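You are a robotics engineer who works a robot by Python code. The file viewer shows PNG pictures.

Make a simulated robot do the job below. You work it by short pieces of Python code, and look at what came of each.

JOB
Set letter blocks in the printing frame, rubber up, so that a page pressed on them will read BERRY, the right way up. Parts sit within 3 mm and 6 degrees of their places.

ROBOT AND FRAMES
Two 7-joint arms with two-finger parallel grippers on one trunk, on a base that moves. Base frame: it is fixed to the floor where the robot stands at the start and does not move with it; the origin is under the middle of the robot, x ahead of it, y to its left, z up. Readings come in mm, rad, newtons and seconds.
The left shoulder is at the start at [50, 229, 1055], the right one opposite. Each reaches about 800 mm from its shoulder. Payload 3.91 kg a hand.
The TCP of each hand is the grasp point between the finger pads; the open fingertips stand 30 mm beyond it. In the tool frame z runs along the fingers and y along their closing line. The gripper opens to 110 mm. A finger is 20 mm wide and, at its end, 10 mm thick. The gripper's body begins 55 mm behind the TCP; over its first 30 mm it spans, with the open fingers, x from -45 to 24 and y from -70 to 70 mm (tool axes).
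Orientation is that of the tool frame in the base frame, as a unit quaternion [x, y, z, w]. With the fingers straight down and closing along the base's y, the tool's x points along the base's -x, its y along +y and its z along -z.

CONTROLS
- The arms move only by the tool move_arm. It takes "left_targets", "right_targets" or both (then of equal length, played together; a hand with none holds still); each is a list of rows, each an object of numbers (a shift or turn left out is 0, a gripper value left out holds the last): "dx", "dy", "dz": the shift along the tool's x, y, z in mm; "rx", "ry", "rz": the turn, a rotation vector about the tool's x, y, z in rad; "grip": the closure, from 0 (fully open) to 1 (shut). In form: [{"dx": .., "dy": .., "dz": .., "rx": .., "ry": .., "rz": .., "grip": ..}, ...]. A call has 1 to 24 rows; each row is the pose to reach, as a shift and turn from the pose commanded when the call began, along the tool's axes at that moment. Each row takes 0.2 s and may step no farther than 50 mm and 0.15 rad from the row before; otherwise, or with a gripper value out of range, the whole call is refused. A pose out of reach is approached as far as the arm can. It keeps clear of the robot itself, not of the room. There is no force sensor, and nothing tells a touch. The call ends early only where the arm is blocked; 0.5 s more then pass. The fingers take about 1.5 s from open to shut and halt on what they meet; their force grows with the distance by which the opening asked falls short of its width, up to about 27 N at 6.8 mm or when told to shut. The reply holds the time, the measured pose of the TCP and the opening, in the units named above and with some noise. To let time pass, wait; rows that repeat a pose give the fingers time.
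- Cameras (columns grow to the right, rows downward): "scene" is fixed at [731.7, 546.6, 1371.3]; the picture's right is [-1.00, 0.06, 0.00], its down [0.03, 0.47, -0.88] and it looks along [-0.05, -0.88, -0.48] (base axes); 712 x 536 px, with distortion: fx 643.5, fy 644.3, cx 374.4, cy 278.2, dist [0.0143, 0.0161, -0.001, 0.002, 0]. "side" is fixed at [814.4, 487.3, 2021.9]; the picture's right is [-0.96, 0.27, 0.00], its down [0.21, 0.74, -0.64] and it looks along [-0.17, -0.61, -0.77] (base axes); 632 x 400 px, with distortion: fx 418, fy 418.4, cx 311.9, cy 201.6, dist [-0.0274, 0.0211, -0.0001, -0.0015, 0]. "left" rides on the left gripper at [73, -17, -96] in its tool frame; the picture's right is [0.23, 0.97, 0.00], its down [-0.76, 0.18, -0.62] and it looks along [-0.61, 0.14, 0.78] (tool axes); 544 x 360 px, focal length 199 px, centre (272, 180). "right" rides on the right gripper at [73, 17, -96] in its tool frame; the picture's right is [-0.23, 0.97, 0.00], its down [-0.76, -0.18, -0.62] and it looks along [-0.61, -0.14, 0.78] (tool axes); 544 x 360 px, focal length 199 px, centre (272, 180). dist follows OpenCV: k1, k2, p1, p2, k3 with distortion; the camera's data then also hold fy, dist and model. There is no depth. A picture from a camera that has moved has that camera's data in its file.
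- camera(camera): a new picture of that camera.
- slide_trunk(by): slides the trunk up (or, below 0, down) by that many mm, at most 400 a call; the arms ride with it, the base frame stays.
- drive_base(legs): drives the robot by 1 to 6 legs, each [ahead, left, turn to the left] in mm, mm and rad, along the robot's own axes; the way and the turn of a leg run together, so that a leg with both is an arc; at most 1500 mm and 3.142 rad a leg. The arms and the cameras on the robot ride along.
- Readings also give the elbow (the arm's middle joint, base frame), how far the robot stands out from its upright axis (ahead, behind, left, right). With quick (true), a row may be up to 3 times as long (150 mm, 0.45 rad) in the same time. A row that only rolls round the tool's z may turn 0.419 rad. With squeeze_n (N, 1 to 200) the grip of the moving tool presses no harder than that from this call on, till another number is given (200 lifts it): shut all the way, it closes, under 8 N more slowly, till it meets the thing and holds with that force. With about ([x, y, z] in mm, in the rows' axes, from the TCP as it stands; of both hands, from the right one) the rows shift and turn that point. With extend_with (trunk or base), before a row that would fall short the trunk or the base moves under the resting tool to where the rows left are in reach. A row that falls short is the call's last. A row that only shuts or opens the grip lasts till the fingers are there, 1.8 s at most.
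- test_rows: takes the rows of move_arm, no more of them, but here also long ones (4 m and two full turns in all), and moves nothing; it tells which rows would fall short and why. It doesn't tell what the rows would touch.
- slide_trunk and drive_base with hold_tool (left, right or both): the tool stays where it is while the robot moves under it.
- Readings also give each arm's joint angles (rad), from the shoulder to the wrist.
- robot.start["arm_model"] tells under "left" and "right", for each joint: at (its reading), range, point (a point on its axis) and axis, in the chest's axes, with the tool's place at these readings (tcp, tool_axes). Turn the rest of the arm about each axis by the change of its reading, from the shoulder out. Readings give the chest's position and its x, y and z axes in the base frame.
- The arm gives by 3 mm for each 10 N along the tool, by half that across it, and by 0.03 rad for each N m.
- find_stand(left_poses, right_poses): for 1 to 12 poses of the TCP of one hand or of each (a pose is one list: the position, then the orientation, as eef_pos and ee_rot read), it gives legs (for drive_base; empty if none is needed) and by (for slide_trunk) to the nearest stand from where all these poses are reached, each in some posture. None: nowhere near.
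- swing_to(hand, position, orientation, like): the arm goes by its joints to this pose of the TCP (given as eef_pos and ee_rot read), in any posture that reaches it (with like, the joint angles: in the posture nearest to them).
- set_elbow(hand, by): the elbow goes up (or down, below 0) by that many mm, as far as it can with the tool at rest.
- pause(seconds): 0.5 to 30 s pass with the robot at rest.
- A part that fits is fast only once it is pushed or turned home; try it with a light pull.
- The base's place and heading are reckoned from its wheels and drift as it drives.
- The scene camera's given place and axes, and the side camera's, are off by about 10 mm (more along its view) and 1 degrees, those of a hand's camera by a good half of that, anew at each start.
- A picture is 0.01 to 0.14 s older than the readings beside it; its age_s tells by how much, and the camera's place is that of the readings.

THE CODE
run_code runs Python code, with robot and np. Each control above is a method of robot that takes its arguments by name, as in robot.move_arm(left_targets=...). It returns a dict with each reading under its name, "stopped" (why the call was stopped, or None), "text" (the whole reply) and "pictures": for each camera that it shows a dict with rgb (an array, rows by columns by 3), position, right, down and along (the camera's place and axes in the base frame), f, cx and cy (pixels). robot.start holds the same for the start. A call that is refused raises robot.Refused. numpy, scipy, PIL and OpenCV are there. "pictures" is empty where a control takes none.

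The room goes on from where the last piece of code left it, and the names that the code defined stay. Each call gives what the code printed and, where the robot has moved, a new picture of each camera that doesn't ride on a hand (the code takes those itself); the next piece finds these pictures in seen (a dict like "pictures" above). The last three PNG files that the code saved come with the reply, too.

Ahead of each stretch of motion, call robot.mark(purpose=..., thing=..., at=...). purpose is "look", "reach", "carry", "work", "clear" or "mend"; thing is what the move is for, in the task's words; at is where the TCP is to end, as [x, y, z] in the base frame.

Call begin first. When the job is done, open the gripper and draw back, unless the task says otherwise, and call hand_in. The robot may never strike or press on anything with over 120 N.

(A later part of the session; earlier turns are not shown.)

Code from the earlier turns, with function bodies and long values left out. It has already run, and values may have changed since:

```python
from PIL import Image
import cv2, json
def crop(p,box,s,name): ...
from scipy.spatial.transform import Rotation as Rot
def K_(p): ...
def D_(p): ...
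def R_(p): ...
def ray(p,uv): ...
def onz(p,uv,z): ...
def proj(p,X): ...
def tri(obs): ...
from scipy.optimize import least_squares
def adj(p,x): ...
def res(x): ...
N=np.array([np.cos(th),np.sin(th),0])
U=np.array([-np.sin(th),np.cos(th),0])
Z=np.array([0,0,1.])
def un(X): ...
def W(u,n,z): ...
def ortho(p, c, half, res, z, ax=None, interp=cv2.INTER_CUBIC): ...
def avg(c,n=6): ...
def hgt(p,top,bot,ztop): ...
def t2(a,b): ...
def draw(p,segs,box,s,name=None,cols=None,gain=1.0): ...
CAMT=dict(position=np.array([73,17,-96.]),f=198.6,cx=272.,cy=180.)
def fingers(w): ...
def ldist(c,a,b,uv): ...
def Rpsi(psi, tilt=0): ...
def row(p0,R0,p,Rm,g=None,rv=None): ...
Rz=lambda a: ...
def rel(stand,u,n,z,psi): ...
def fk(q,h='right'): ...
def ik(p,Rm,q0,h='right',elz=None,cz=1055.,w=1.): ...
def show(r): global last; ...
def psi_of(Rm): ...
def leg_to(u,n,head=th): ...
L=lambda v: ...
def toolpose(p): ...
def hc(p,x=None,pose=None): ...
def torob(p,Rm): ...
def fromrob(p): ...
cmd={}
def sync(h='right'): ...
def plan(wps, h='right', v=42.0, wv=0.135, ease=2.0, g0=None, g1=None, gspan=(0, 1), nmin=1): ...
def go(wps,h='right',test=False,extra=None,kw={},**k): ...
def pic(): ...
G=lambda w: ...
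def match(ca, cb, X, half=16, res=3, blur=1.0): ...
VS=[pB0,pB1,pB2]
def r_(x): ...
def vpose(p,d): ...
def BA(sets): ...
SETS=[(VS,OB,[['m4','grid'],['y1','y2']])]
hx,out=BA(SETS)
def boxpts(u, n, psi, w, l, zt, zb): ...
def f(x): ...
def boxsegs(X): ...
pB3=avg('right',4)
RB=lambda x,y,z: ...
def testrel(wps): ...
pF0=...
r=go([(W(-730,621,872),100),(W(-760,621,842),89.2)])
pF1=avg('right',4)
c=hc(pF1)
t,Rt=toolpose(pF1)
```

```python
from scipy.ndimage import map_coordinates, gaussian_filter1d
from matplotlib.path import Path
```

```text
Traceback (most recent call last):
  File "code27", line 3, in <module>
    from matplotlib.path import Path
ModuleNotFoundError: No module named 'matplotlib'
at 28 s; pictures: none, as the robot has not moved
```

```python
from scipy.ndimage import map_coordinates, gaussian_filter1d
MASK=np.array([(236,133),(284,124),(287,134),(301,133),(314,156),(332,212),(424,203),(544,260),(544,360),(0,360),(90,250),(175,228),(207,174),(224,148),(233,146)],np.float32)
def masked(uv,M=MASK,m=2.5): return cv2.pointPolygonTest(M,(float(uv[0]),float(uv[1])),True)>-m
def edgepts(c,a,b,sign,rad=2.,step=3.,ends=2.,skip=None,minc=4.,ch=None):
    # sign: +1 if it gets brighter toward the left of a->b as seen from above (3D), 0 for any
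    im=c['rgb'].astype(float); im=im.mean(2) if ch is None else im@np.array(ch,float)
    q=proj(c,[a,b]); Ln=np.linalg.norm(q[1]-q[0]); d=(q[1]-q[0])/Ln; nn=np.array([d[1],-d[0]]); out=[]
    if Ln>3000: return out
    ts=np.arange(-rad-1.5,rad+1.51,.125)
    for s in np.arange(ends,Ln-ends+.01,step):
        uv=q[0]+d*s
        if not(5<uv[0]<539 and 5<uv[1]<355) or (skip and skip(uv)): continue
        pr=np.mean([map_coordinates(im,(uv[None]+k*d+ts[:,None]*nn-.5).T[::-1],order=3,mode='nearest',prefilter=False) for k in(-1,0,1)],0)
        g=np.gradient(pr,ts); g=g*sign if sign else np.abs(g)
        ok=np.abs(ts)<=rad; i=np.argmax(np.where(ok,g,-1e9))
        if g[i]<minc or abs(ts[i])>rad-.1: continue
        den=g[i-1]-2*g[i]+g[i+1]; t=ts[i]+(.125*.5*(g[i-1]-g[i+1])/den if den<0 else 0)
        out.append(uv+t*nn)
    return out
# frame shape: pitch, divider, slot length, outer low, outer high, outer half length, label b0, b1, a0, a1
FS=np.array([30.5,3.2,33.2,-33.,46.,90.5,22.5,43.5,-58.5,58.5])
def fsegs(fs):
    p,d,Ls,lo,hi,Lo,b0,b1,a0,a1=fs; S=[]
    for k in range(-2,3):
        x0,x1=k*p-(p-d)/2,k*p+(p-d)/2; h=Ls/2
        # a runs to the left (U), b ahead (N): going round with the dark pocket on the right
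        S+=[((x1,h),(x0,h),1,k),((x0,h),(x0,-h),1,k),((x0,-h),(x1,-h),1,k),((x1,-h),(x1,h),1,k)]
    S+=[((Lo,hi),(-Lo,hi),1,9),((-Lo,hi),(-Lo,lo),1,9),((-Lo,lo),(Lo,lo),1,8)]
    S+=[((a1,b1),(a0,b1),-1,7),((a0,b1),(a0,b0),-1,7),((a0,b0),(a1,b0),-1,7),((a1,b0),(a1,b1),-1,7)]
    return S
def fw(F,ab,dz=0):
    Rm=Rz(np.radians(F[2])); return W(F[0],F[1],F[3]+dz)+Rm@(U*ab[0]+N*ab[1])
def fmeas(c,F,fs,rad=2.,omit=(),skip=masked):
    E=[]
    for i,(a,b,sg,k) in enumerate(fsegs(fs)):
        if k in omit or ('s',i) in omit: continue
        pts=edgepts(c,fw(F,a),fw(F,b),sg,rad=rad if k>=7 else min(rad,1.6),skip=skip,minc=2.5)
        if pts: E.append((i,np.array(pts)))
    return E
def pj(c,X):
    Y=(np.atleast_2d(X)-c['position'])@R_(c).T; return Y[:,:2]/Y[:,2:]*c['f']+[c['cx'],c['cy']]
def fres(c,F,fs,E):
    S=fsegs(fs); r=[]
    for i,pts in E:
        dz=.3 if S[i][3]==7 else 0
        q=pj(c,[fw(F,S[i][0],dz),fw(F,S[i][1],dz)]); d=q[1]-q[0]; d/=np.linalg.norm(d)
        r.append((pts-q[0])@np.array([d[1],-d[0]]))
    return np.concatenate(r)
def fdraw(c,F,fs,E,box,s,name,extra=[]):
    im=draw(c,[(fw(F,a),fw(F,b)) for a,b,_,_ in fsegs(fs)]+extra,box,s,None,gain=2.)
    for i,pts in E:
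        for p in pts: cv2.circle(im,tuple(int(v) for v in ((p-box[:2])*s-.5)*16),24,(255,0,0),-1,cv2.LINE_AA,4)
    Image.fromarray(im).save(name)
FV=[pF0,pF1]; FF=[np.array([-698.5,622.6,-.8,773.]),np.array([-696.,623.5,-.8,773.])]; FE=[]
for j,p in enumerate(FV):
    c=hc(p)
    for it in range(3):
        E=fmeas(c,FF[j],FS,omit=(8,) if j==0 else ())
        s=least_squares(lambda F:fres(c,F,FS,E),FF[j],loss='soft_l1',f_scale=.3); FF[j]=s.x
    print(s.x,np.std(s.fun),len(s.fun)); FE.append(E)
fdraw(hc(pF0),FF[0],FS,FE[0],(120,70,280,195),7,'a.png'); fdraw(hc(pF1),FF[1],FS,FE[1],(170,0,340,160),6,'b.png')
```

```text
[-698.504  623.127   -0.998  772.602] 0.25428617590365477 195
[-695.554  623.6     -1.059  773.453] 0.43645915740470903 276
at 28 s; pictures: a.png, b.png
```

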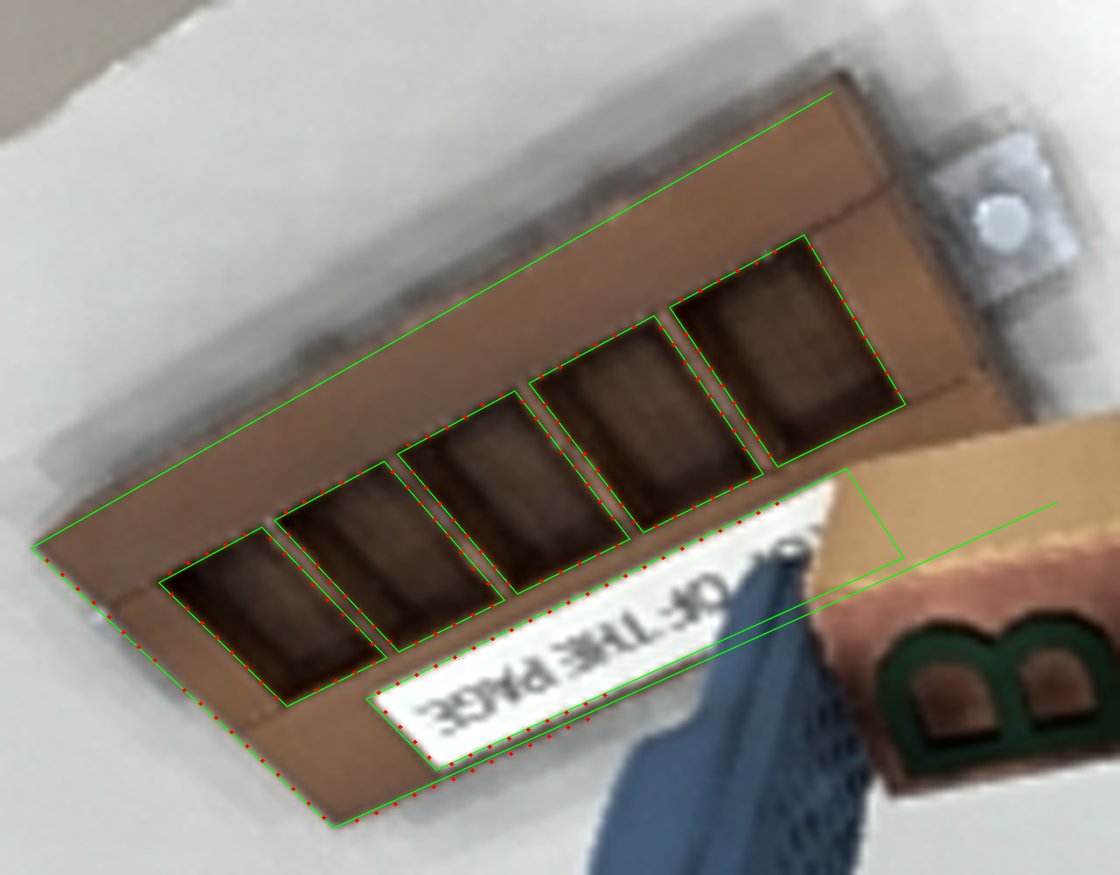

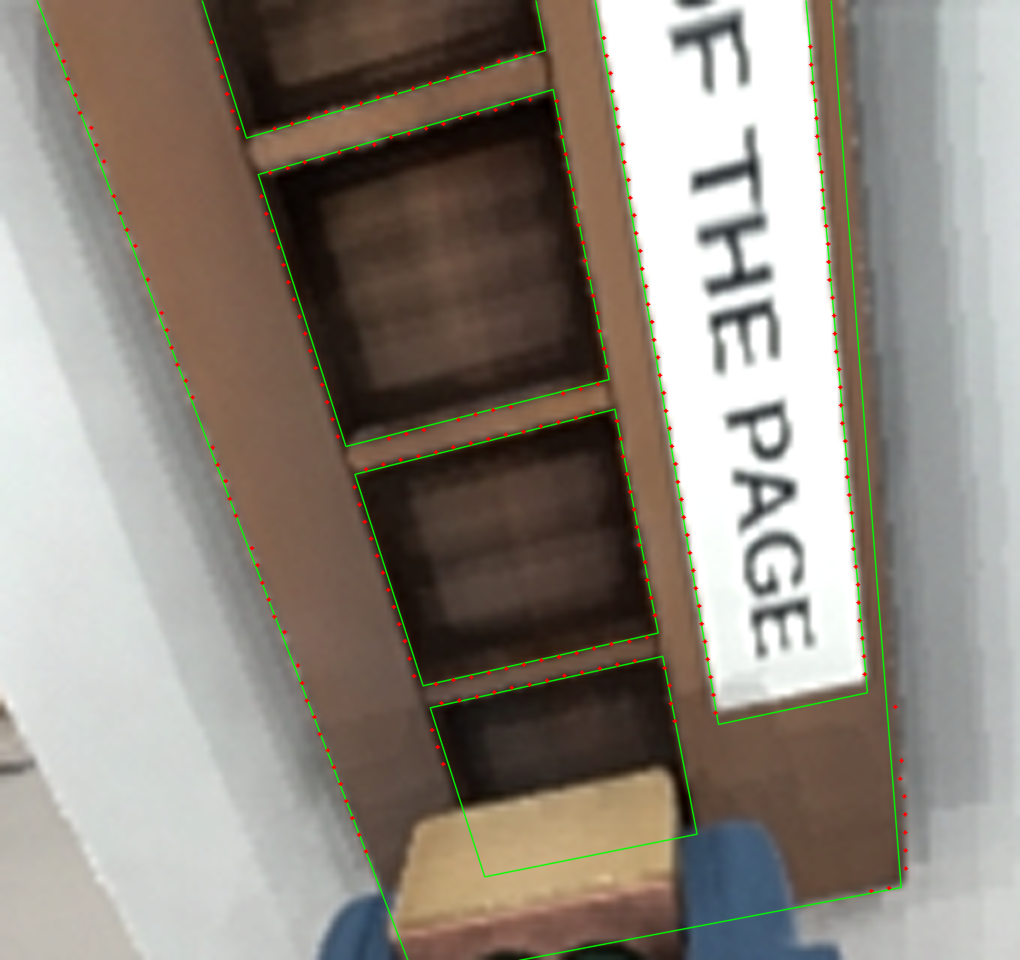

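```python
FS[6:10]=[23,43.7,-57.3,57.3]; FS[4]=46.5
def joint(FG,blocks=None,verbose=True):
    # FG: list of groups (views, edge lists, initial frame pose); each group shares one frame pose
    V,O,gr=SETS[0]; ks=list(O)
    x0=[np.r_[hx,9.8,.6],np.zeros(6*len(V)),np.array([out[0][1][k] for k in ks]).ravel(),FS.copy()]
    sc_=[np.r_[1,1,1,.002,.002,.002,1,1],np.tile([1,1,1,.002,.002,.002],len(V)),np.ones(3*len(ks)),np.ones(10)]
    for Vs,Es,F in FG:
        x0+=[np.array(F,float),np.zeros(6*len(Vs))]; sc_+=[np.ones(4),np.tile([1,1,1,.002,.002,.002],len(Vs))]
    ix=np.cumsum([len(a) for a in x0])[:-1]
    def f(x):
        ps=np.split(x,ix); r=[r_(ps[0])]; h=ps[0][:6]
        d=ps[1].reshape(-1,6); X=ps[2].reshape(-1,3); c=[hc(V[j],h,vpose(V[j],d[j])) for j in range(len(V))]
        r+=[(d[:,:3]/.7).ravel(),(d[:,3:]/.0015).ravel()]
        for i,o in enumerate(O.values()):
            for j,uv in o.items(): r.append((pj(c[j],X[i])[0]-uv)/.35)
        for g in gr:
            z=np.array([X[ks.index(k),2] for k in g]); r.append((z-z.mean())/.3)
        fs=ps[3]; r.append([(fs[8]+fs[9])/.3]); r.append((fs-FS)/5)
        for n,(Vs,Es,_) in enumerate(FG):
            F=ps[4+2*n]; d=ps[5+2*n].reshape(-1,6); r+=[(d[:,:3]/.7).ravel(),(d[:,3:]/.0015).ravel()]
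            for j in range(len(Vs)): r.append(fres(hc(Vs[j],h,vpose(Vs[j],d[j])),F,fs,Es[j])/.6)
        return np.concatenate(r)
    s=least_squares(f,np.concatenate(x0),x_scale=np.concatenate(sc_),loss='soft_l1'); ps=np.split(s.x,ix)
    cov=np.split(np.sqrt(np.diag(np.linalg.inv(s.jac.T@s.jac))),ix)
    print('hx',ps[0][:3],ps[0][3:6]*1e3,ps[0][6:],'sd',cov[0][:3],cov[0][3:6]*1e3,'rms',np.std(s.fun))
    print('FS',ps[3],cov[3]); print('table set z',{k:round(z,1) for k,z in zip(ks,ps[2].reshape(-1,3)[:,2])})
    for n in range(len(FG)): print('F',ps[4+2*n],cov[4+2*n]); print(ps[5+2*n].reshape(-1,6)*[1,1,1,1e3,1e3,1e3])
    return ps
for it in range(2):
    FE=[fmeas(hc(p),FF[j],FS,omit=(8,) if j==0 else (('s',20),)) for j,p in enumerate(FV)]
    ps=joint([(FV,FE,FF[1])]); hx=ps[0][:6].copy(); FS=ps[3].copy()
    for j,p in enumerate(FV):
        s=least_squares(lambda F:fres(hc(p),F,FS,FE[j]),FF[j],loss='soft_l1',f_scale=.3); FF[j]=s.x; print(s.x,np.std(s.fun))
draw(dict(adj(CAMT,hx),rgb=pF1['rgb']),[],(228,120,296,190),14,'a.png',gain=2)
```

```text
hx [-0.725  4.785  1.502] [-5.444  6.039 -8.353] [9.751 0.425] sd [0.492 0.338 0.749] [1.843 2.651 2.3  ] rms 0.3545546596423747
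FS [ 30.03    3.162  33.141 -32.018  46.675  88.611  22.55   43.04  -55.645  55.651] [0.195 0.089 0.237 0.238 0.417 0.606 0.168 0.298 0.41  0.507]
table set z {'B': np.float64(786.1), 'm4': np.float64(758.7), 'y1': np.float64(765.2), 'y2': np.float64(765.2), 'plfl': np.float64(780.2), 'g1': np.float64(760.6), 'grid': np.float64(758.7)}
F [-696.124  623.205   -1.115  775.434] [0.766 0.69  0.159 1.464]
[[ 0.473  0.058 -0.038  0.165 -0.335  0.344]
 [-0.473 -0.058  0.038 -0.056  0.034 -0.111]]
[-696.451  622.757   -1.152  775.547] 0.1328410601140341
[-695.811  623.565   -1.103  775.414] 0.20789760171590885
hx [-0.736  4.783  1.503] [-5.413  6.123 -8.382] [9.75  0.421] sd [0.492 0.337 0.748] [1.829 2.647 2.299] rms 0.35521888768935694
FS [ 30.007   3.161  33.116 -31.973  46.638  88.559  22.532  43.005 -55.595  55.595] [0.193 0.088 0.235 0.235 0.416 0.597 0.167 0.296 0.407 0.504]
table set z {'B': np.float64(786.0), 'm4': np.float64(758.6), 'y1': np.float64(765.2), 'y2': np.float64(765.2), 'plfl': np.float64(780.2), 'g1': np.float64(760.6), 'grid': np.float64(758.7)}
F [-696.072  623.186   -1.113  775.573] [0.763 0.69  0.158 1.455]
[[ 0.474  0.012 -0.045  0.156 -0.345  0.336]
 [-0.474 -0.012  0.045 -0.013  0.029 -0.083]]
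[-696.355  622.707   -1.147  775.699] 0.13336394255572318
[-695.799  623.576   -1.102  775.543] 0.21073013818921726
at 28 s; pictures: a.png
```

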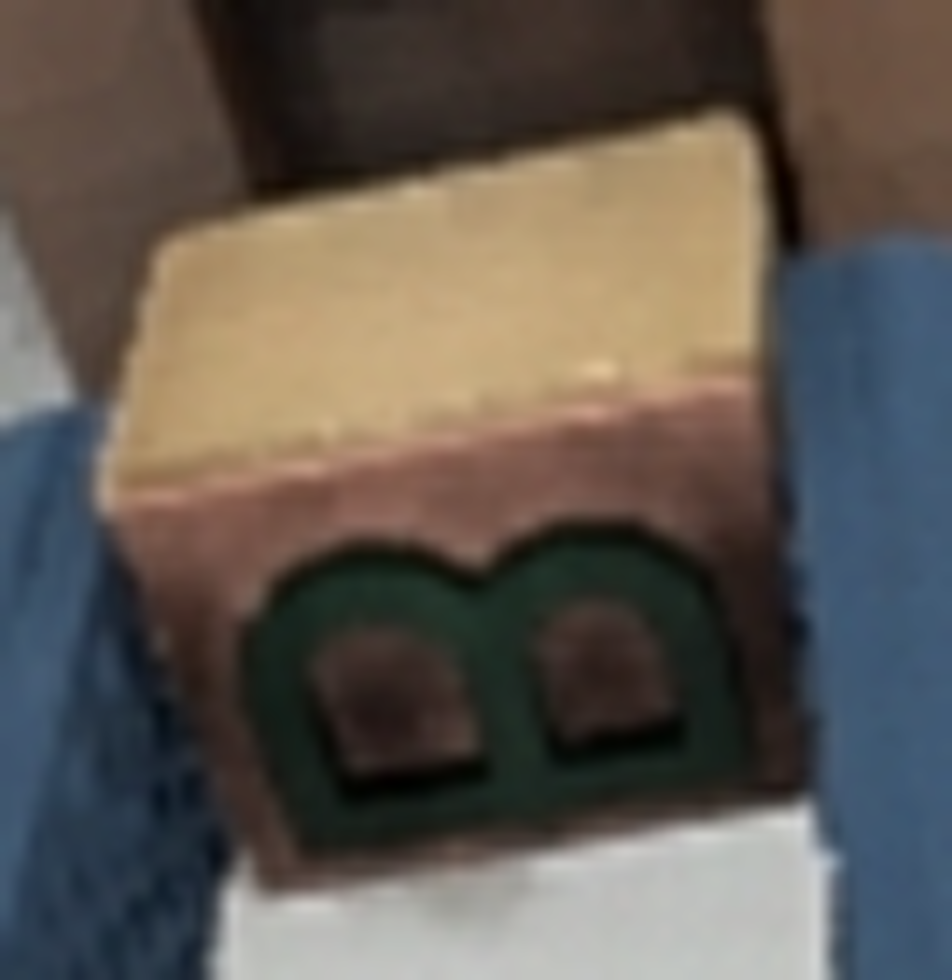

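```python
def bcorn(c0,Rm,w,l,h):
    # c0: centre of the bottom face, Rm: tool-like axes (z down); order as boxpts
    return np.array([c0+Rm[:,0]*a*w/2+Rm[:,1]*b*l/2-Rm[:,2]*z for z in(h,0) for a,b in((1,-1),(1,1),(-1,1),(-1,-1))])
WOOD=np.array([1,.3,-1.3]); 
def bmeas(c,X,which,rad=1.6):
    E=[]
    for (i,j),sg,ch,fr in which:
        a=X[i]+(X[j]-X[i])*fr[0]; b=X[i]+(X[j]-X[i])*fr[1]
        pts=edgepts(c,a,b,sg,rad=rad,step=2.,ends=1.,minc=1.,ch=ch)
        if pts: E.append(((i,j),np.array(pts)))
    return E
def bres(c,X,E):
    r=[]
    for (i,j),pts in E:
        q=pj(c,X[[i,j]]); d=q[1]-q[0]; d/=np.linalg.norm(d); r.append((pts-q[0])@np.array([d[1],-d[0]]))
    return np.concatenate(r)
def bdraw(c,X,E,s=10,g=1.6,half=36):
    m=pj(c,X).mean(0).astype(int); box=(m[0]-half,m[1]-half,m[0]+half,m[1]+half)
    im=draw(c,boxsegs(X),box,s,None,gain=g)
    for i,pts in E:
        for p in pts: cv2.circle(im,tuple(int(v) for v in ((p-box[:2])*s-.5)*16),24,(255,0,0),-1,cv2.LINE_AA,4)
    return im
RB_=[1,0,-1]
TAB=[((4,5),-1,RB_,(.1,.9)),((0,4),-1,RB_,(.15,.85)),((3,0),-1,RB_,(.1,.9)),((2,3),-1,RB_,(.1,.9)),((1,2),-1,RB_,(.1,.9)),((5,1),-1,RB_,(.15,.85)),((0,1),1,[-.8,1.3,-.5],(.1,.9))]
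HAND=[((4,5),-1,RB_,(.1,.9)),((0,4),-1,RB_,(.2,.85)),((2,3),-1,RB_,(.1,.9)),((5,1),-1,RB_,(.15,.7)),((0,1),1,[-.8,1.3,-.5],(.1,.9))]
dB=ps[1].reshape(-1,6); cs=[hc(p,None,vpose(p,d)) for p,d in zip(VS,dB)]
x=np.array([470.9,823,276.5,25.5,31.5,757.5,24.])
Xb=lambda x:bcorn(W(x[0],x[1],x[5]),Rpsi(x[2]),x[3],x[4],x[6])
for it in range(3):
    Es=[bmeas(c,Xb(x),TAB) for c in cs[1:]]
    s=least_squares(lambda x:np.r_[np.concatenate([bres(c,Xb(x),E) for c,E in zip(cs[1:],Es)])/.3,(x[5]-757.5)/.2],x,loss='soft_l1'); x=s.x
print(x,np.std(s.fun)); 
Image.fromarray(np.hstack([bdraw(c,Xb(x),E,8) for c,E in zip(cs[1:],Es)])).save('a.png')
ct=lambda p:dict(adj(CAMT,hx),rgb=p['rgb'])
Xh=lambda y:bcorn(np.array(y[:3]),Rot.from_rotvec([0,y[3],y[4]]).as_matrix(),*y[5:8])
ims=[]
for p in(pB3,pF0,pF1):
    y=np.r_[0,0,43,0,0,x[3],x[4],x[6]]
    for it in range(3):
        E=bmeas(ct(p),Xh(y),HAND)
        s=least_squares(lambda y:np.r_[bres(ct(p),Xh(y),E)/.3,(y[2]-43)/.05,y[3]/.001],y,loss='soft_l1'); y=s.x
    print(y,np.std(s.fun)); ims.append(bdraw(ct(p),Xh(y),E,7))
Image.fromarray(np.hstack(ims)).save('b.png')
```

```text
[470.312 822.499 276.39   24.621  31.987 756.48   27.917] 0.859793014037208
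[ 0.055  0.242 43.     0.     0.001 24.946 32.198 27.181] 0.5548342651848677
[ 0.06   0.203 43.    -0.    -0.006 24.61  32.089 27.179] 0.7516075846352662
[ 0.295  0.253 43.     0.    -0.003 24.865 31.919 27.505] 0.6556520363875373
at 28 s; pictures: a.png, b.png
```

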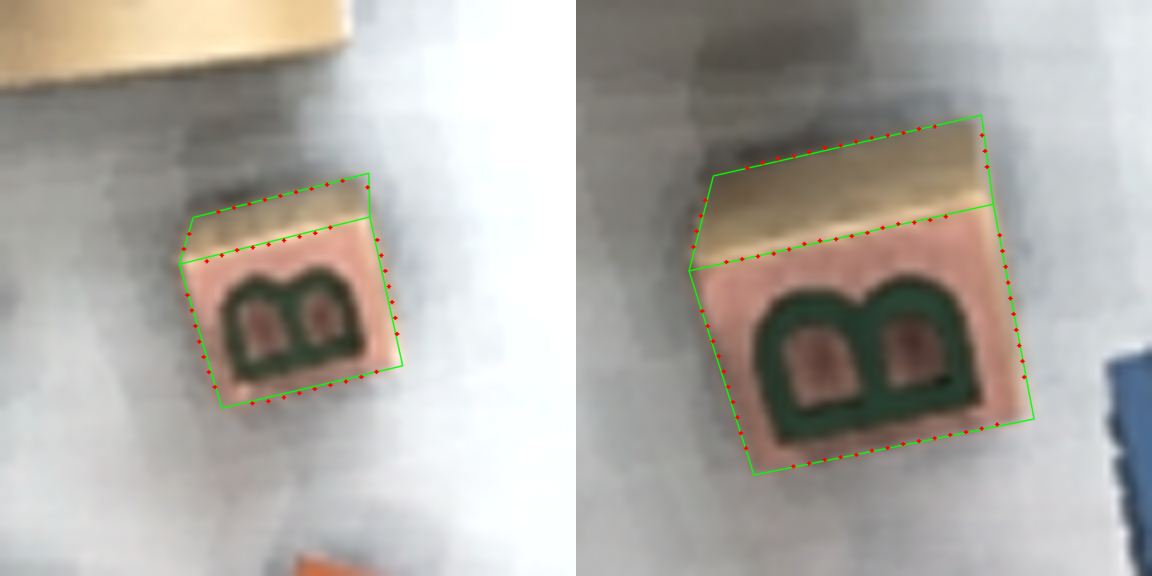

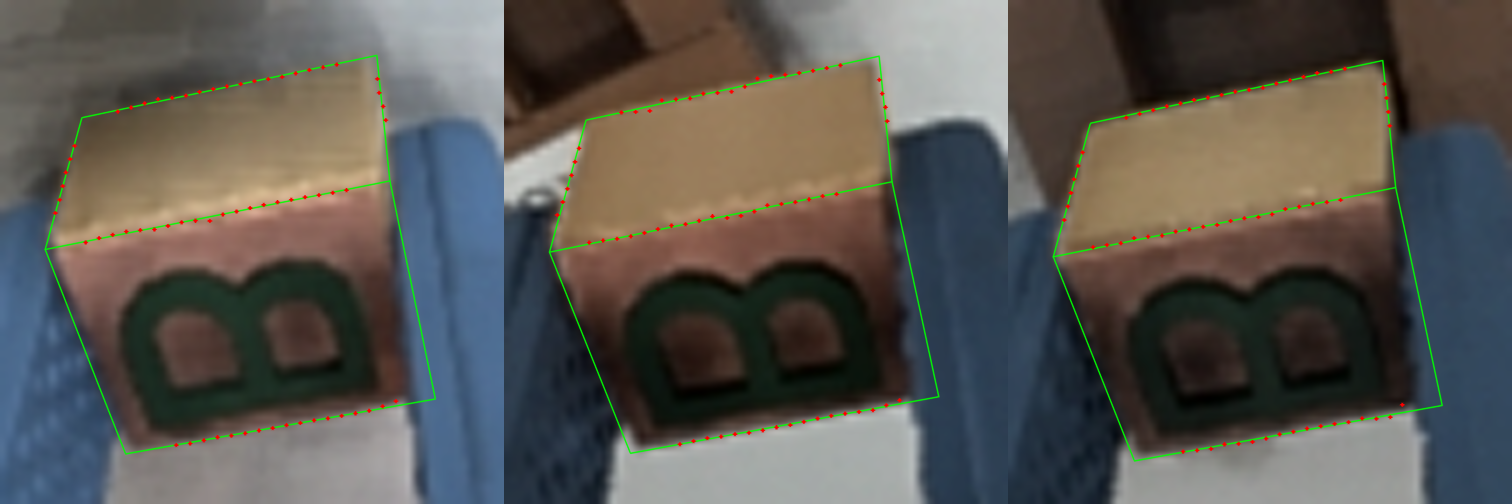

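```python
c=hc(pF0); F=FF[0]
for k in(-2,-1,0,1):
    a=k*30-13.45; ds=np.arange(0,24,.5)
    pr=[np.mean([map_coordinates(c['rgb'].astype(float).mean(2),(pj(c,fw(F,(a,b),-d))-.5).T[::-1],order=3)[0] for b in np.linspace(-12,2,9)]) for d in ds]
    print(k,np.round(pr[::2],0), ds[12+np.argmax(np.gradient(pr)[12:])])
def aim(p,F,k,by):
    t,Rt=toolpose(p); Pt=Rt.T@(fw(F,(30*k,0))-t); dpsi=(90+F[2]-psi_of(Rt)+90)%180-90
    return Pt-np.array(by[:3]),dpsi
print(aim(pF1,FF[1],-2,[0,.15,43.5]))
```

```text
-2 [30. 18. 10.  7.  8.  8.  8.  7.  8.  9. 10. 12. 14. 16. 17. 17. 18. 19. 19. 20. 21. 22. 24. 26.] 11.5
-1 [30. 20. 15. 13. 13. 13. 12. 12. 11. 10. 10. 10. 12. 15. 18. 20. 20. 20. 20. 21. 22. 23. 24. 26.] 13.0
0 [24. 16. 12. 11. 12. 12. 12. 12. 11. 10.  9.  9. 10. 12. 15. 18. 20. 21. 22. 22. 23. 23. 23. 24.] 14.0
1 [31. 23. 17. 15. 15. 15. 15. 14. 13. 12. 11. 11. 11. 12. 14. 16. 18. 20. 21. 22. 23. 23. 23. 23.] 15.0
(array([ 4.581,  0.398, 23.263]), np.float64(-0.28219586852152645))
at 28 s; pictures: none, as the robot has not moved
```

```python
def tmove(d,dpsi=0.,**k):
    c=cmd['right']; return go([(c['p']+Rpsi(c['psi'],c['tilt'])@np.array(d,float),c['psi']+dpsi,c['tilt'])],**k)
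def fitframe(p,F0,omit=(),rads=(2.5,2,2),skip=masked):
    c=hc(p); F=np.array(F0,float)
    for rad in rads:
        E=fmeas(c,F,FS,rad=rad,omit=omit,skip=skip)
        s=least_squares(lambda F:fres(c,F,FS,E),F,loss='soft_l1',f_scale=.3); F=s.x
    print('frame',F,'rms',round(np.std(s.fun),2),len(s.fun)); return F,E
def fithand(p,zb=43.5,y0=None):
    y=np.r_[0,0,zb,0,0,24.9,32,27.3] if y0 is None else np.array(y0,float)
    for it in range(4):
        E=bmeas(ct(p),Xh(y),HAND)
        s=least_squares(lambda y:np.r_[bres(ct(p),Xh(y),E)/.3,(y[2]-zb)/.05,y[3]/.001],y,loss='soft_l1'); y=s.x
    print('in hand',y,round(np.std(s.fun),2)); return y,E
def pocket_view(p,F,E,y,k,name='a.png'):
    t,Rt=toolpose(p); X=Xh(y)@Rt.T+t; Xd=X[4:].copy(); Xd[:,2]=F[3]
    fdraw(hc(p),F,FS,E,(200,60,340,200),7,name,extra=[(Xd[i],Xd[(i+1)%4]) for i in range(4)])
r=tmove([4.58,.4,20.2],-.28,v=12,nmin=3,extra=[{}])
pF2=avg('right',4); F2,E2=fitframe(pF2,FF[1],omit=(('s',20),)); y,_=fithand(pF2)
print(aim(pF2,F2,-2,[0,.15,43.5])); pocket_view(pF2,F2,E2,y,-2); draw(hc(pF2),[],(225,100,305,180),12,'b.png',gain=2.2)
```

```text
t 28.7 stopped None
 R un [-753.6  620.9  822.7] psi 88.86 zaxis [-0.005  0.002 -1.   ] w 30.7 q [1.189, 1.452, -1.267, 1.154, 1.555, -1.482, 1.272] elbow [-638.  346. 1038.]
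 base un [-102.  248.] head -0.582 chest z 1055.7 L [ 239.  598. 1096.]
frame [-695.848  622.319   -1.035  775.421] rms 0.19 287
in hand [ 0.197  0.096 43.5    0.    -0.001 24.764 32.045 27.802] 0.65
(array([-0.546, -0.892,  2.66 ]), np.float64(0.14258352548559117))
at 29 s; pictures: scene, side, a.png, b.png
```

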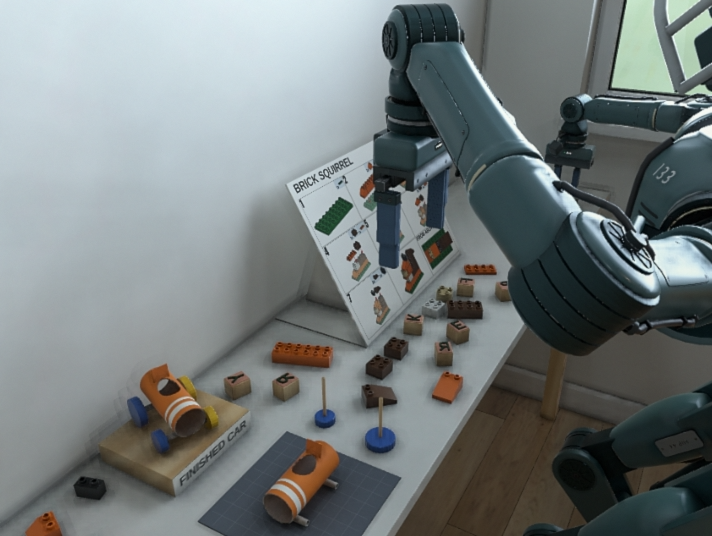

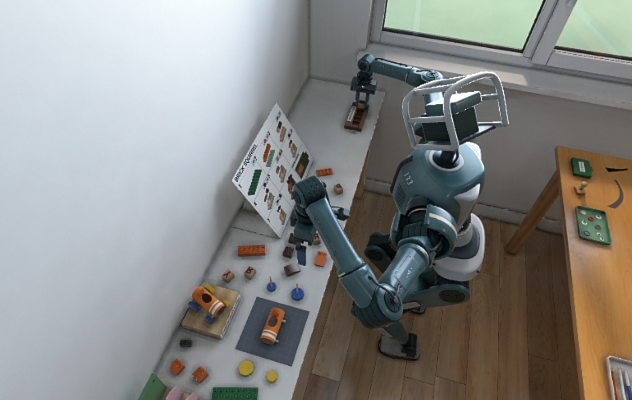

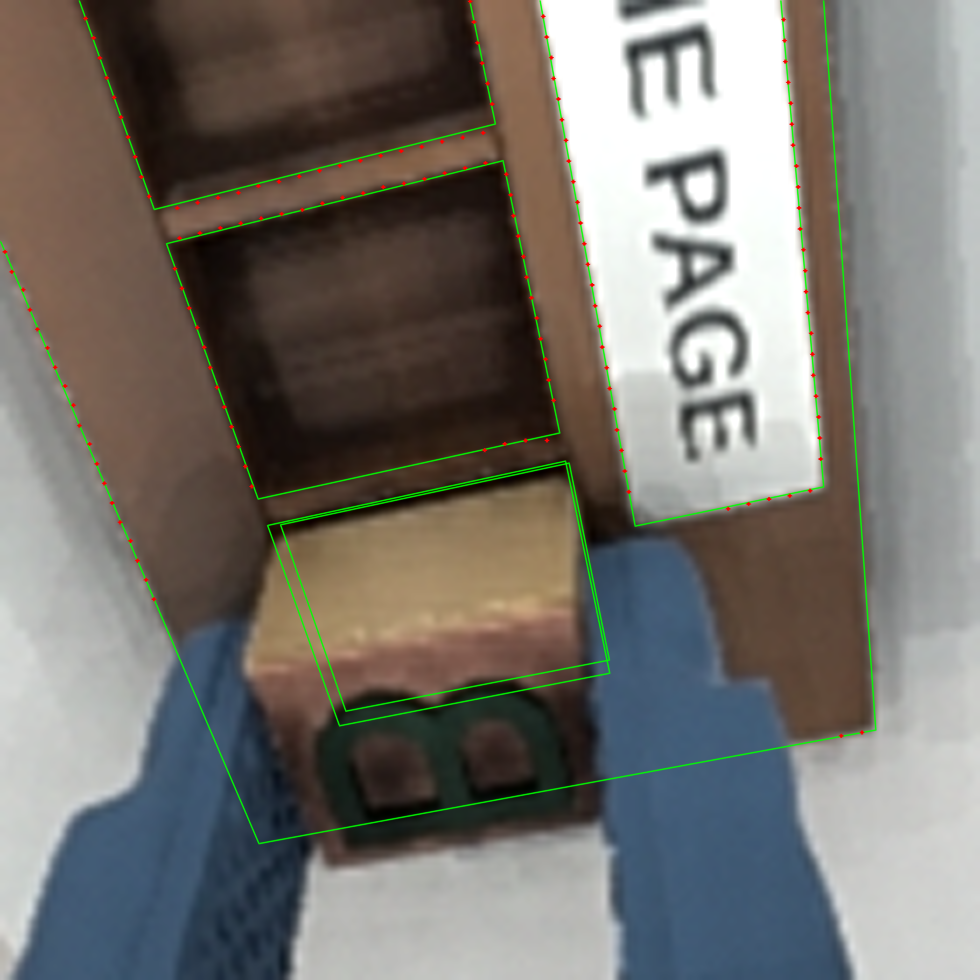

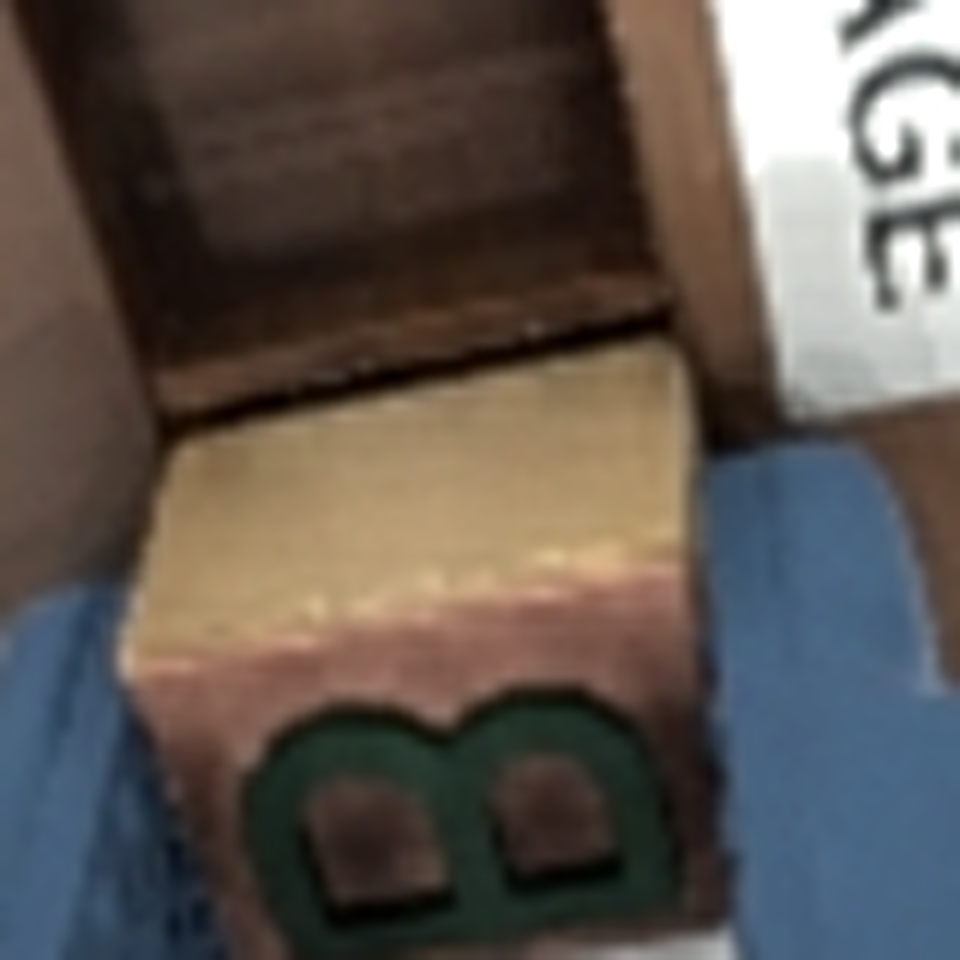

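```python
def rawmove(ds,dpsi=0.,extra=[]):
    c=cmd['right']; rows=[dict(dx=float(d[0]),dy=float(d[1]),dz=float(d[2]),rz=float(-np.radians(dpsi))) for d in ds]
    rows+=[dict(rows[-1],**x) for x in extra]
    r=robot.move_arm(right_targets=rows); show(r)
    if r['stopped']: print(r['text']); sync()
    else: cmd['right']=dict(p=c['p']+Rpsi(c['psi'],c['tilt'])@np.array(ds[-1],float),psi=c['psi']+dpsi,tilt=c['tilt'])
    return r
r=rawmove([(-.6,-.85,.6),(-.6,-.85,2),(-.6,-.85,4.2),(-.6,-.85,7)],.14)
pF3=avg('right',4); F3,E3=fitframe(pF3,F2,omit=(('s',20),)); y,_=fithand(pF3)
print(aim(pF3,F3,-2,[0,.15,43.5])); draw(hc(pF3),[],(225,100,305,180),12,'b.png',gain=2.2)
```

```text
t 30.0 stopped None
 R un [-753.9  623.4  817.1] psi 88.96 zaxis [-0.004  0.003 -1.   ] w 30.7 q [1.175, 1.447, -1.272, 1.143, 1.564, -1.464, 1.265] elbow [-639.  341. 1038.]
 base un [-101.  248.] head -0.582 chest z 1055.7 L [ 239.  598. 1096.]
frame [-696.041  622.548   -1.089  774.672] rms 0.18 289
in hand [-2.18  -0.524 43.5    0.    -0.003 25.505 33.012 24.294] 0.76
(array([-0.075, -0.834, -3.669]), np.float64(0.07720464207696409))
at 30 s; pictures: scene, side, b.png
```

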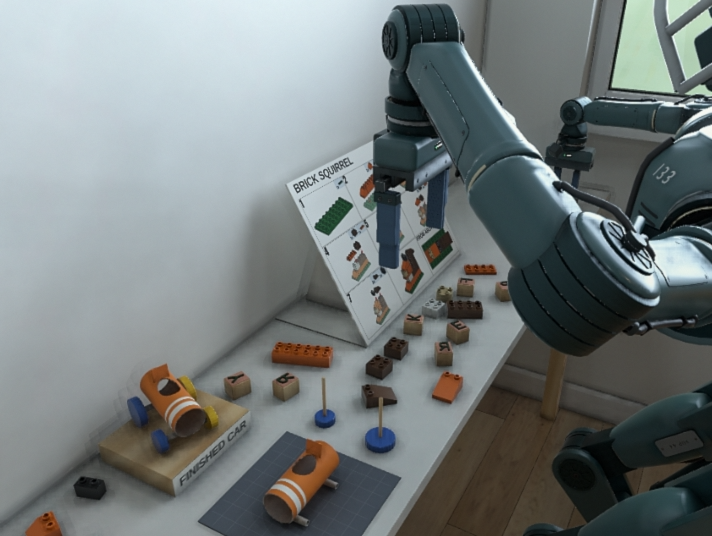

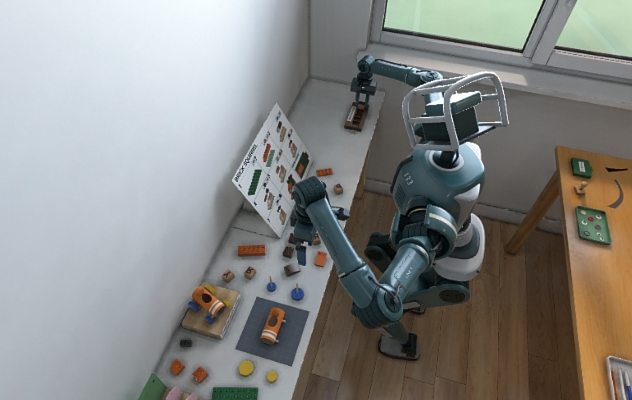

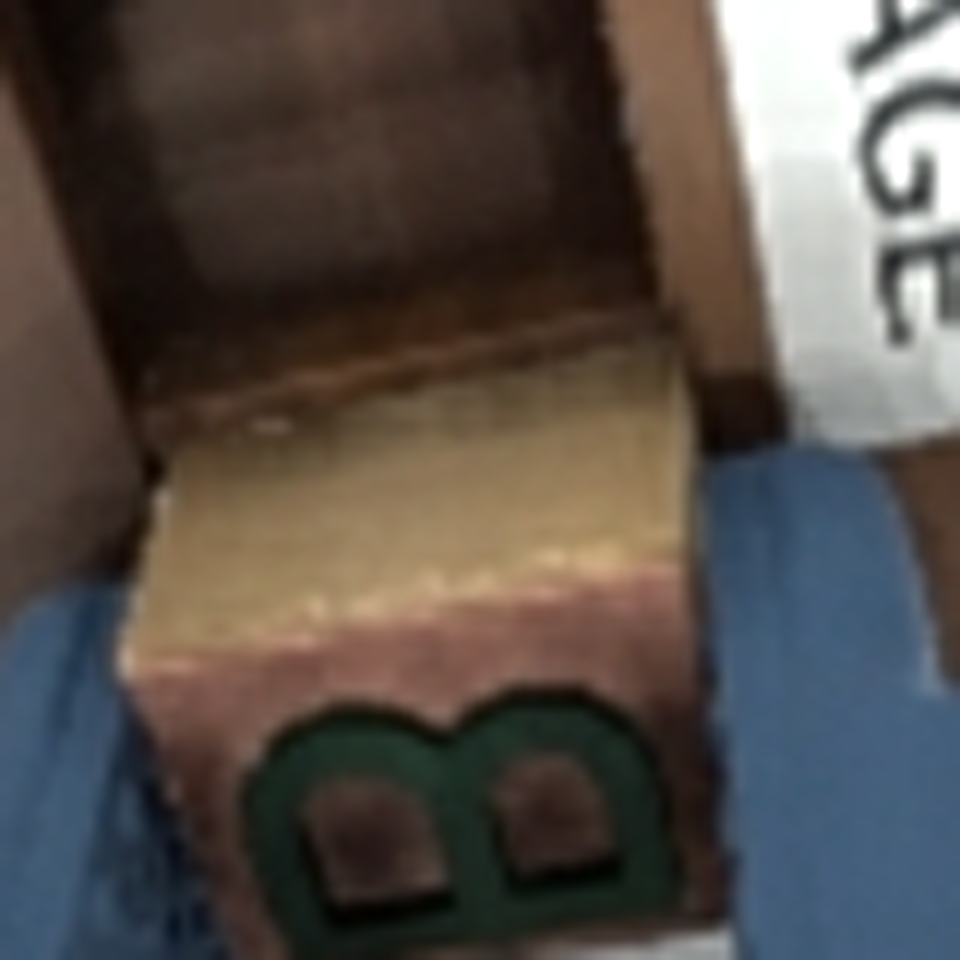

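```python
r=rawmove([(0,-.4,3.5),(0,-.4,7),(0,-.4,9)],extra=[{}])
pF4=avg('right',4); F4,E4=fitframe(pF4,F3,omit=(('s',20),)); a4=aim(pF4,F4,-2,[0,.15,43.5]); print(a4)
if a4[0][2]<-11:
    robot.mark(purpose='clear',thing='letter block B',at=L(cmd['right']['p']+Z*60))
    r=rawmove([(0,0,0)][:0]+[(0,0,0)],extra=[]) if False else None
    r=robot.move_arm(right_targets=[{'grip':G(50)}]); show(r)
pF5=avg('right',4)
Image.fromarray(np.hstack([draw(hc(p),[],(220,110,310,200),7,None,gain=2.2) for p in(pF4,pF5)])).save('b.png')
```

```text
t 30.9 stopped None
 R un [-754.8  621.8  810.6] psi 88.96 zaxis [-0.003  0.005 -1.   ] w 30.7 q [1.159, 1.449, -1.276, 1.141, 1.574, -1.443, 1.262] elbow [-639.  345. 1039.]
 base un [-101.  248.] head -0.582 chest z 1055.3 L [ 240.  598. 1097.]
frame [-695.936  622.26    -1.092  776.006] rms 0.19 294
(array([-0.096, -0.006, -9.814]), np.float64(0.08278327600481816))
at 31 s; pictures: scene, side, b.png
```

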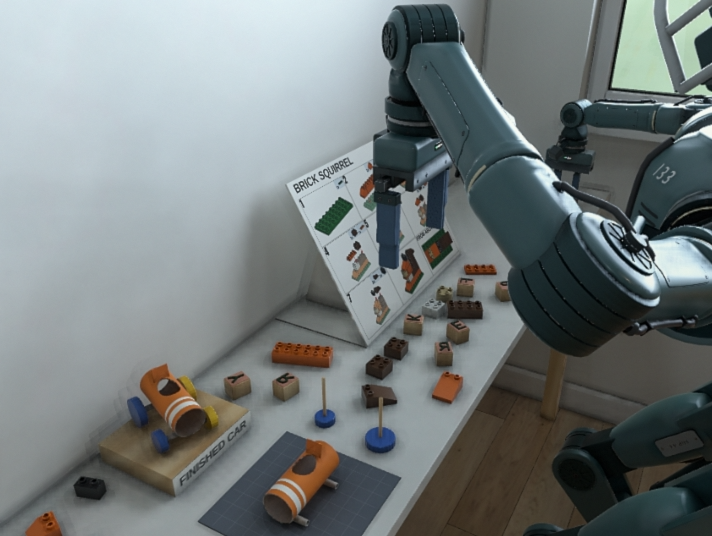

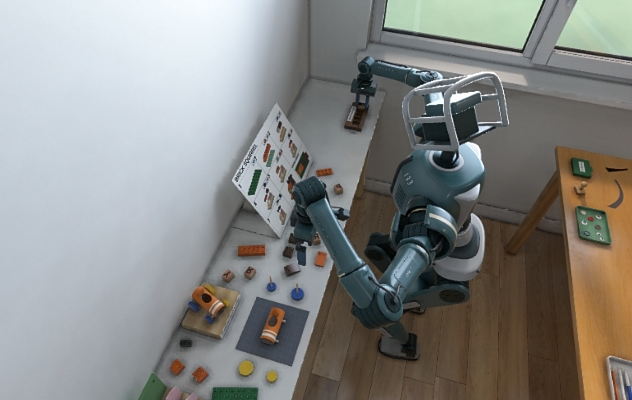

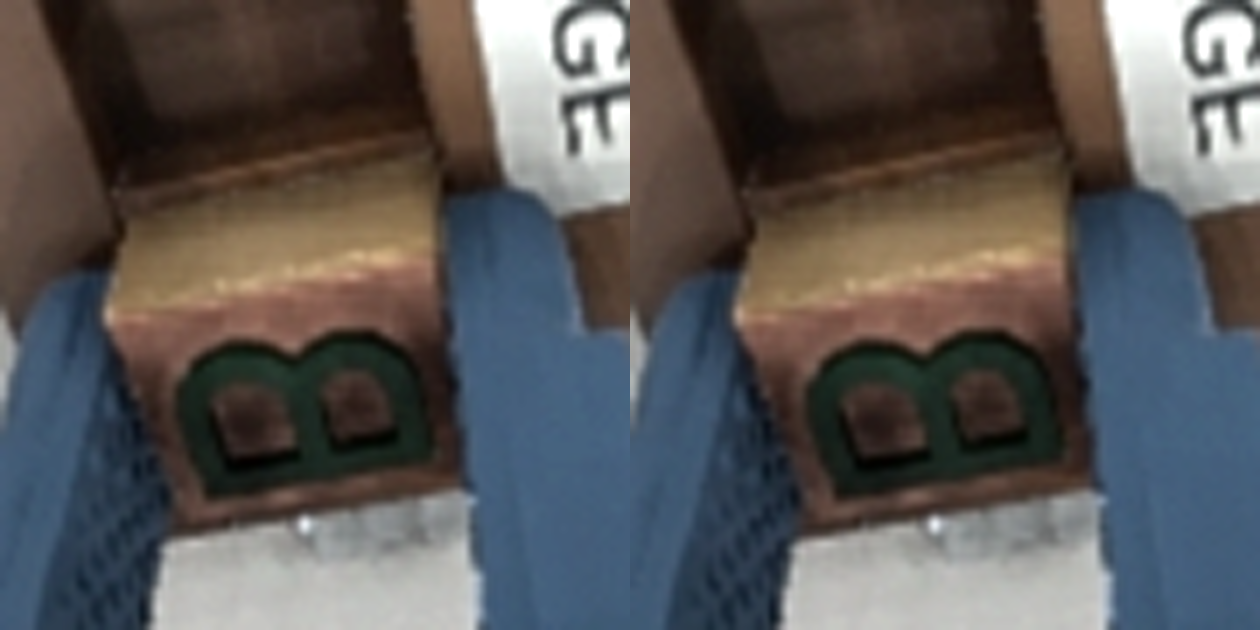

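```python
robot.mark(purpose='clear',thing='letter block B',at=L(cmd['right']['p']+Z*60))
r=rawmove([(0,0,-2.5)],extra=[{'grip':G(50)}])
pF5=avg('right',4); F5,E5=fitframe(pF5,F4,omit=(('s',20),),skip=lambda uv:uv[1]>128); print(aim(pF5,F5,-2,[0,.15,43.5]))
Image.fromarray(np.hstack([draw(hc(p),[],(220,110,310,200),7,None,gain=2.2) for p in(pF4,pF5)])).save('b.png')
c=hc(pF5); X=bcorn(fw(F5,(-60,0),-10),Rpsi(90+F5[2]),24.9,32,27.3); Image.fromarray(bdraw(c,X,[],10,2.2)).save('a.png')
```

```text
t 31.8 stopped None
 R un [-754.6  621.1  810.8] psi 89.06 zaxis [-0.002  0.004 -1.   ] w 49.4 q [1.159, 1.449, -1.276, 1.143, 1.574, -1.442, 1.264] elbow [-639.  345. 1039.]
 base un [-101.  248.] head -0.582 chest z 1055.1 L [ 240.  598. 1097.]
frame [-695.926  622.283   -1.058  776.074] rms 0.2 274
(array([ -0.09 ,  -0.454, -10.444]), np.float64(0.1595651654850343))
at 32 s; pictures: scene, side, b.png, a.png
```

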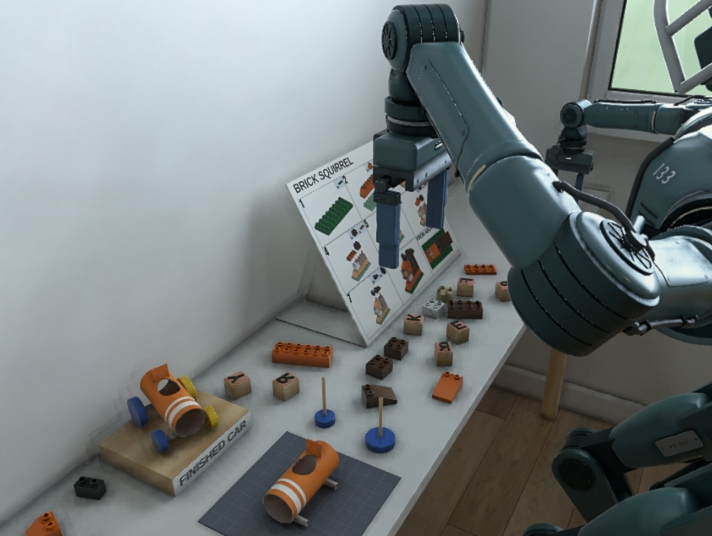

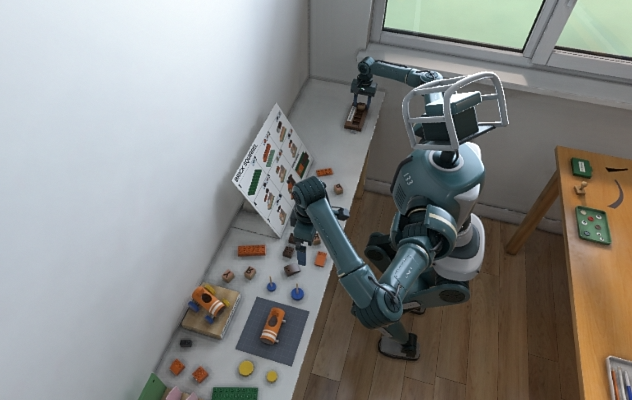

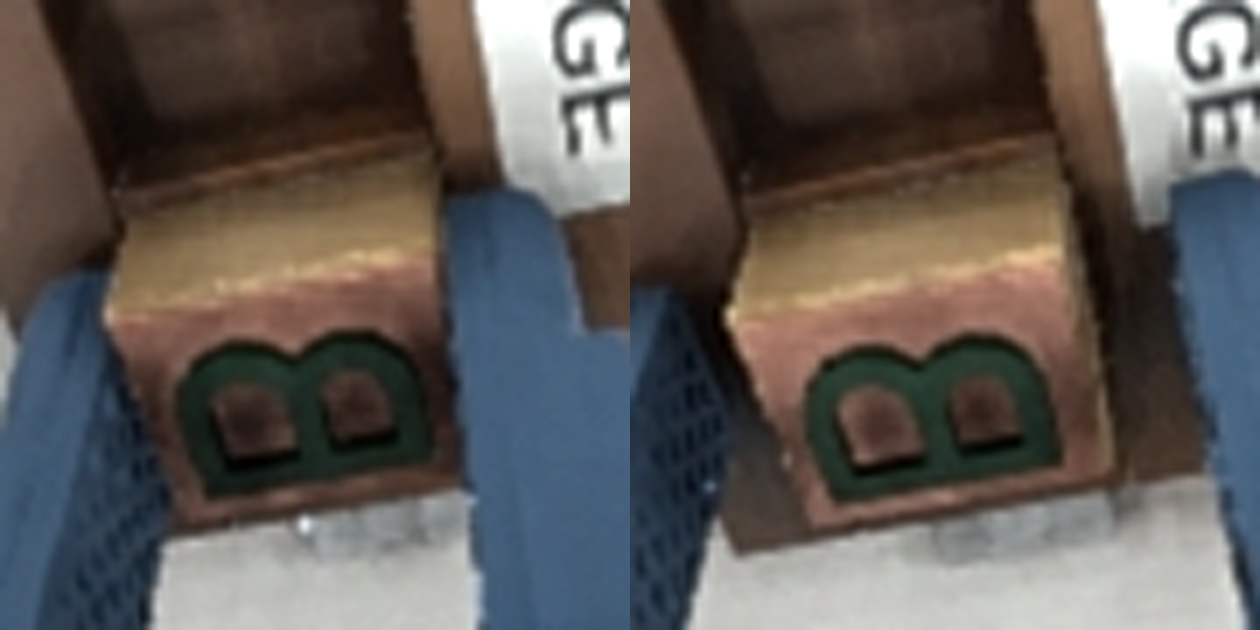

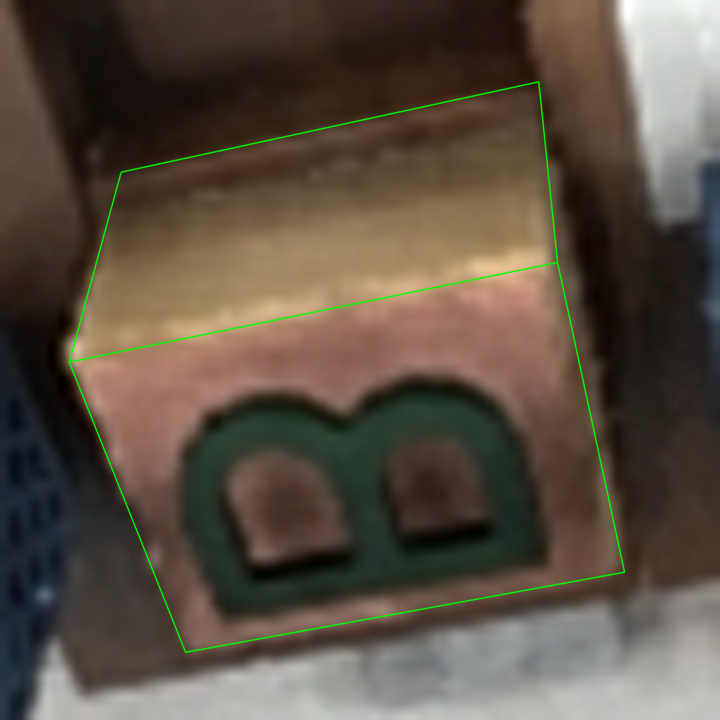

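```python
robot.mark(purpose='reach',thing='letter block E',at=L(W(-45,638,801)))
p0=cmd['right']['p']
r=go([(p0+Z*32,91),(W(-690,624,872),104),(W(-110,636,872),226),(W(-47,638,855),238)],wv=.146,v=46,ease=1.5)
pE1=avg('right',4); crop(pE1,(0,0,544,360),2,'a.png')
t,Rt=toolpose(pE1); Image.fromarray(ortho(hc(pE1),t,50,8,784.5)).save('b.png'); print(un(t))
```

```text
t 36.3 stopped None
 R un [-43.7 640.9 852.5] psi 237.79 zaxis [-0.01   0.001 -1.   ] w 49.9 q [1.422, 0.066, -1.447, 1.607, 1.426, -1.698, 0.501] elbow [-337.  601. 1011.]
 base un [-102.  248.] head -0.582 chest z 1055.9 L [ 238.  597. 1097.]
[-44.024 641.38  853.27 ]
at 36 s; pictures: scene, side, a.png, b.png
```

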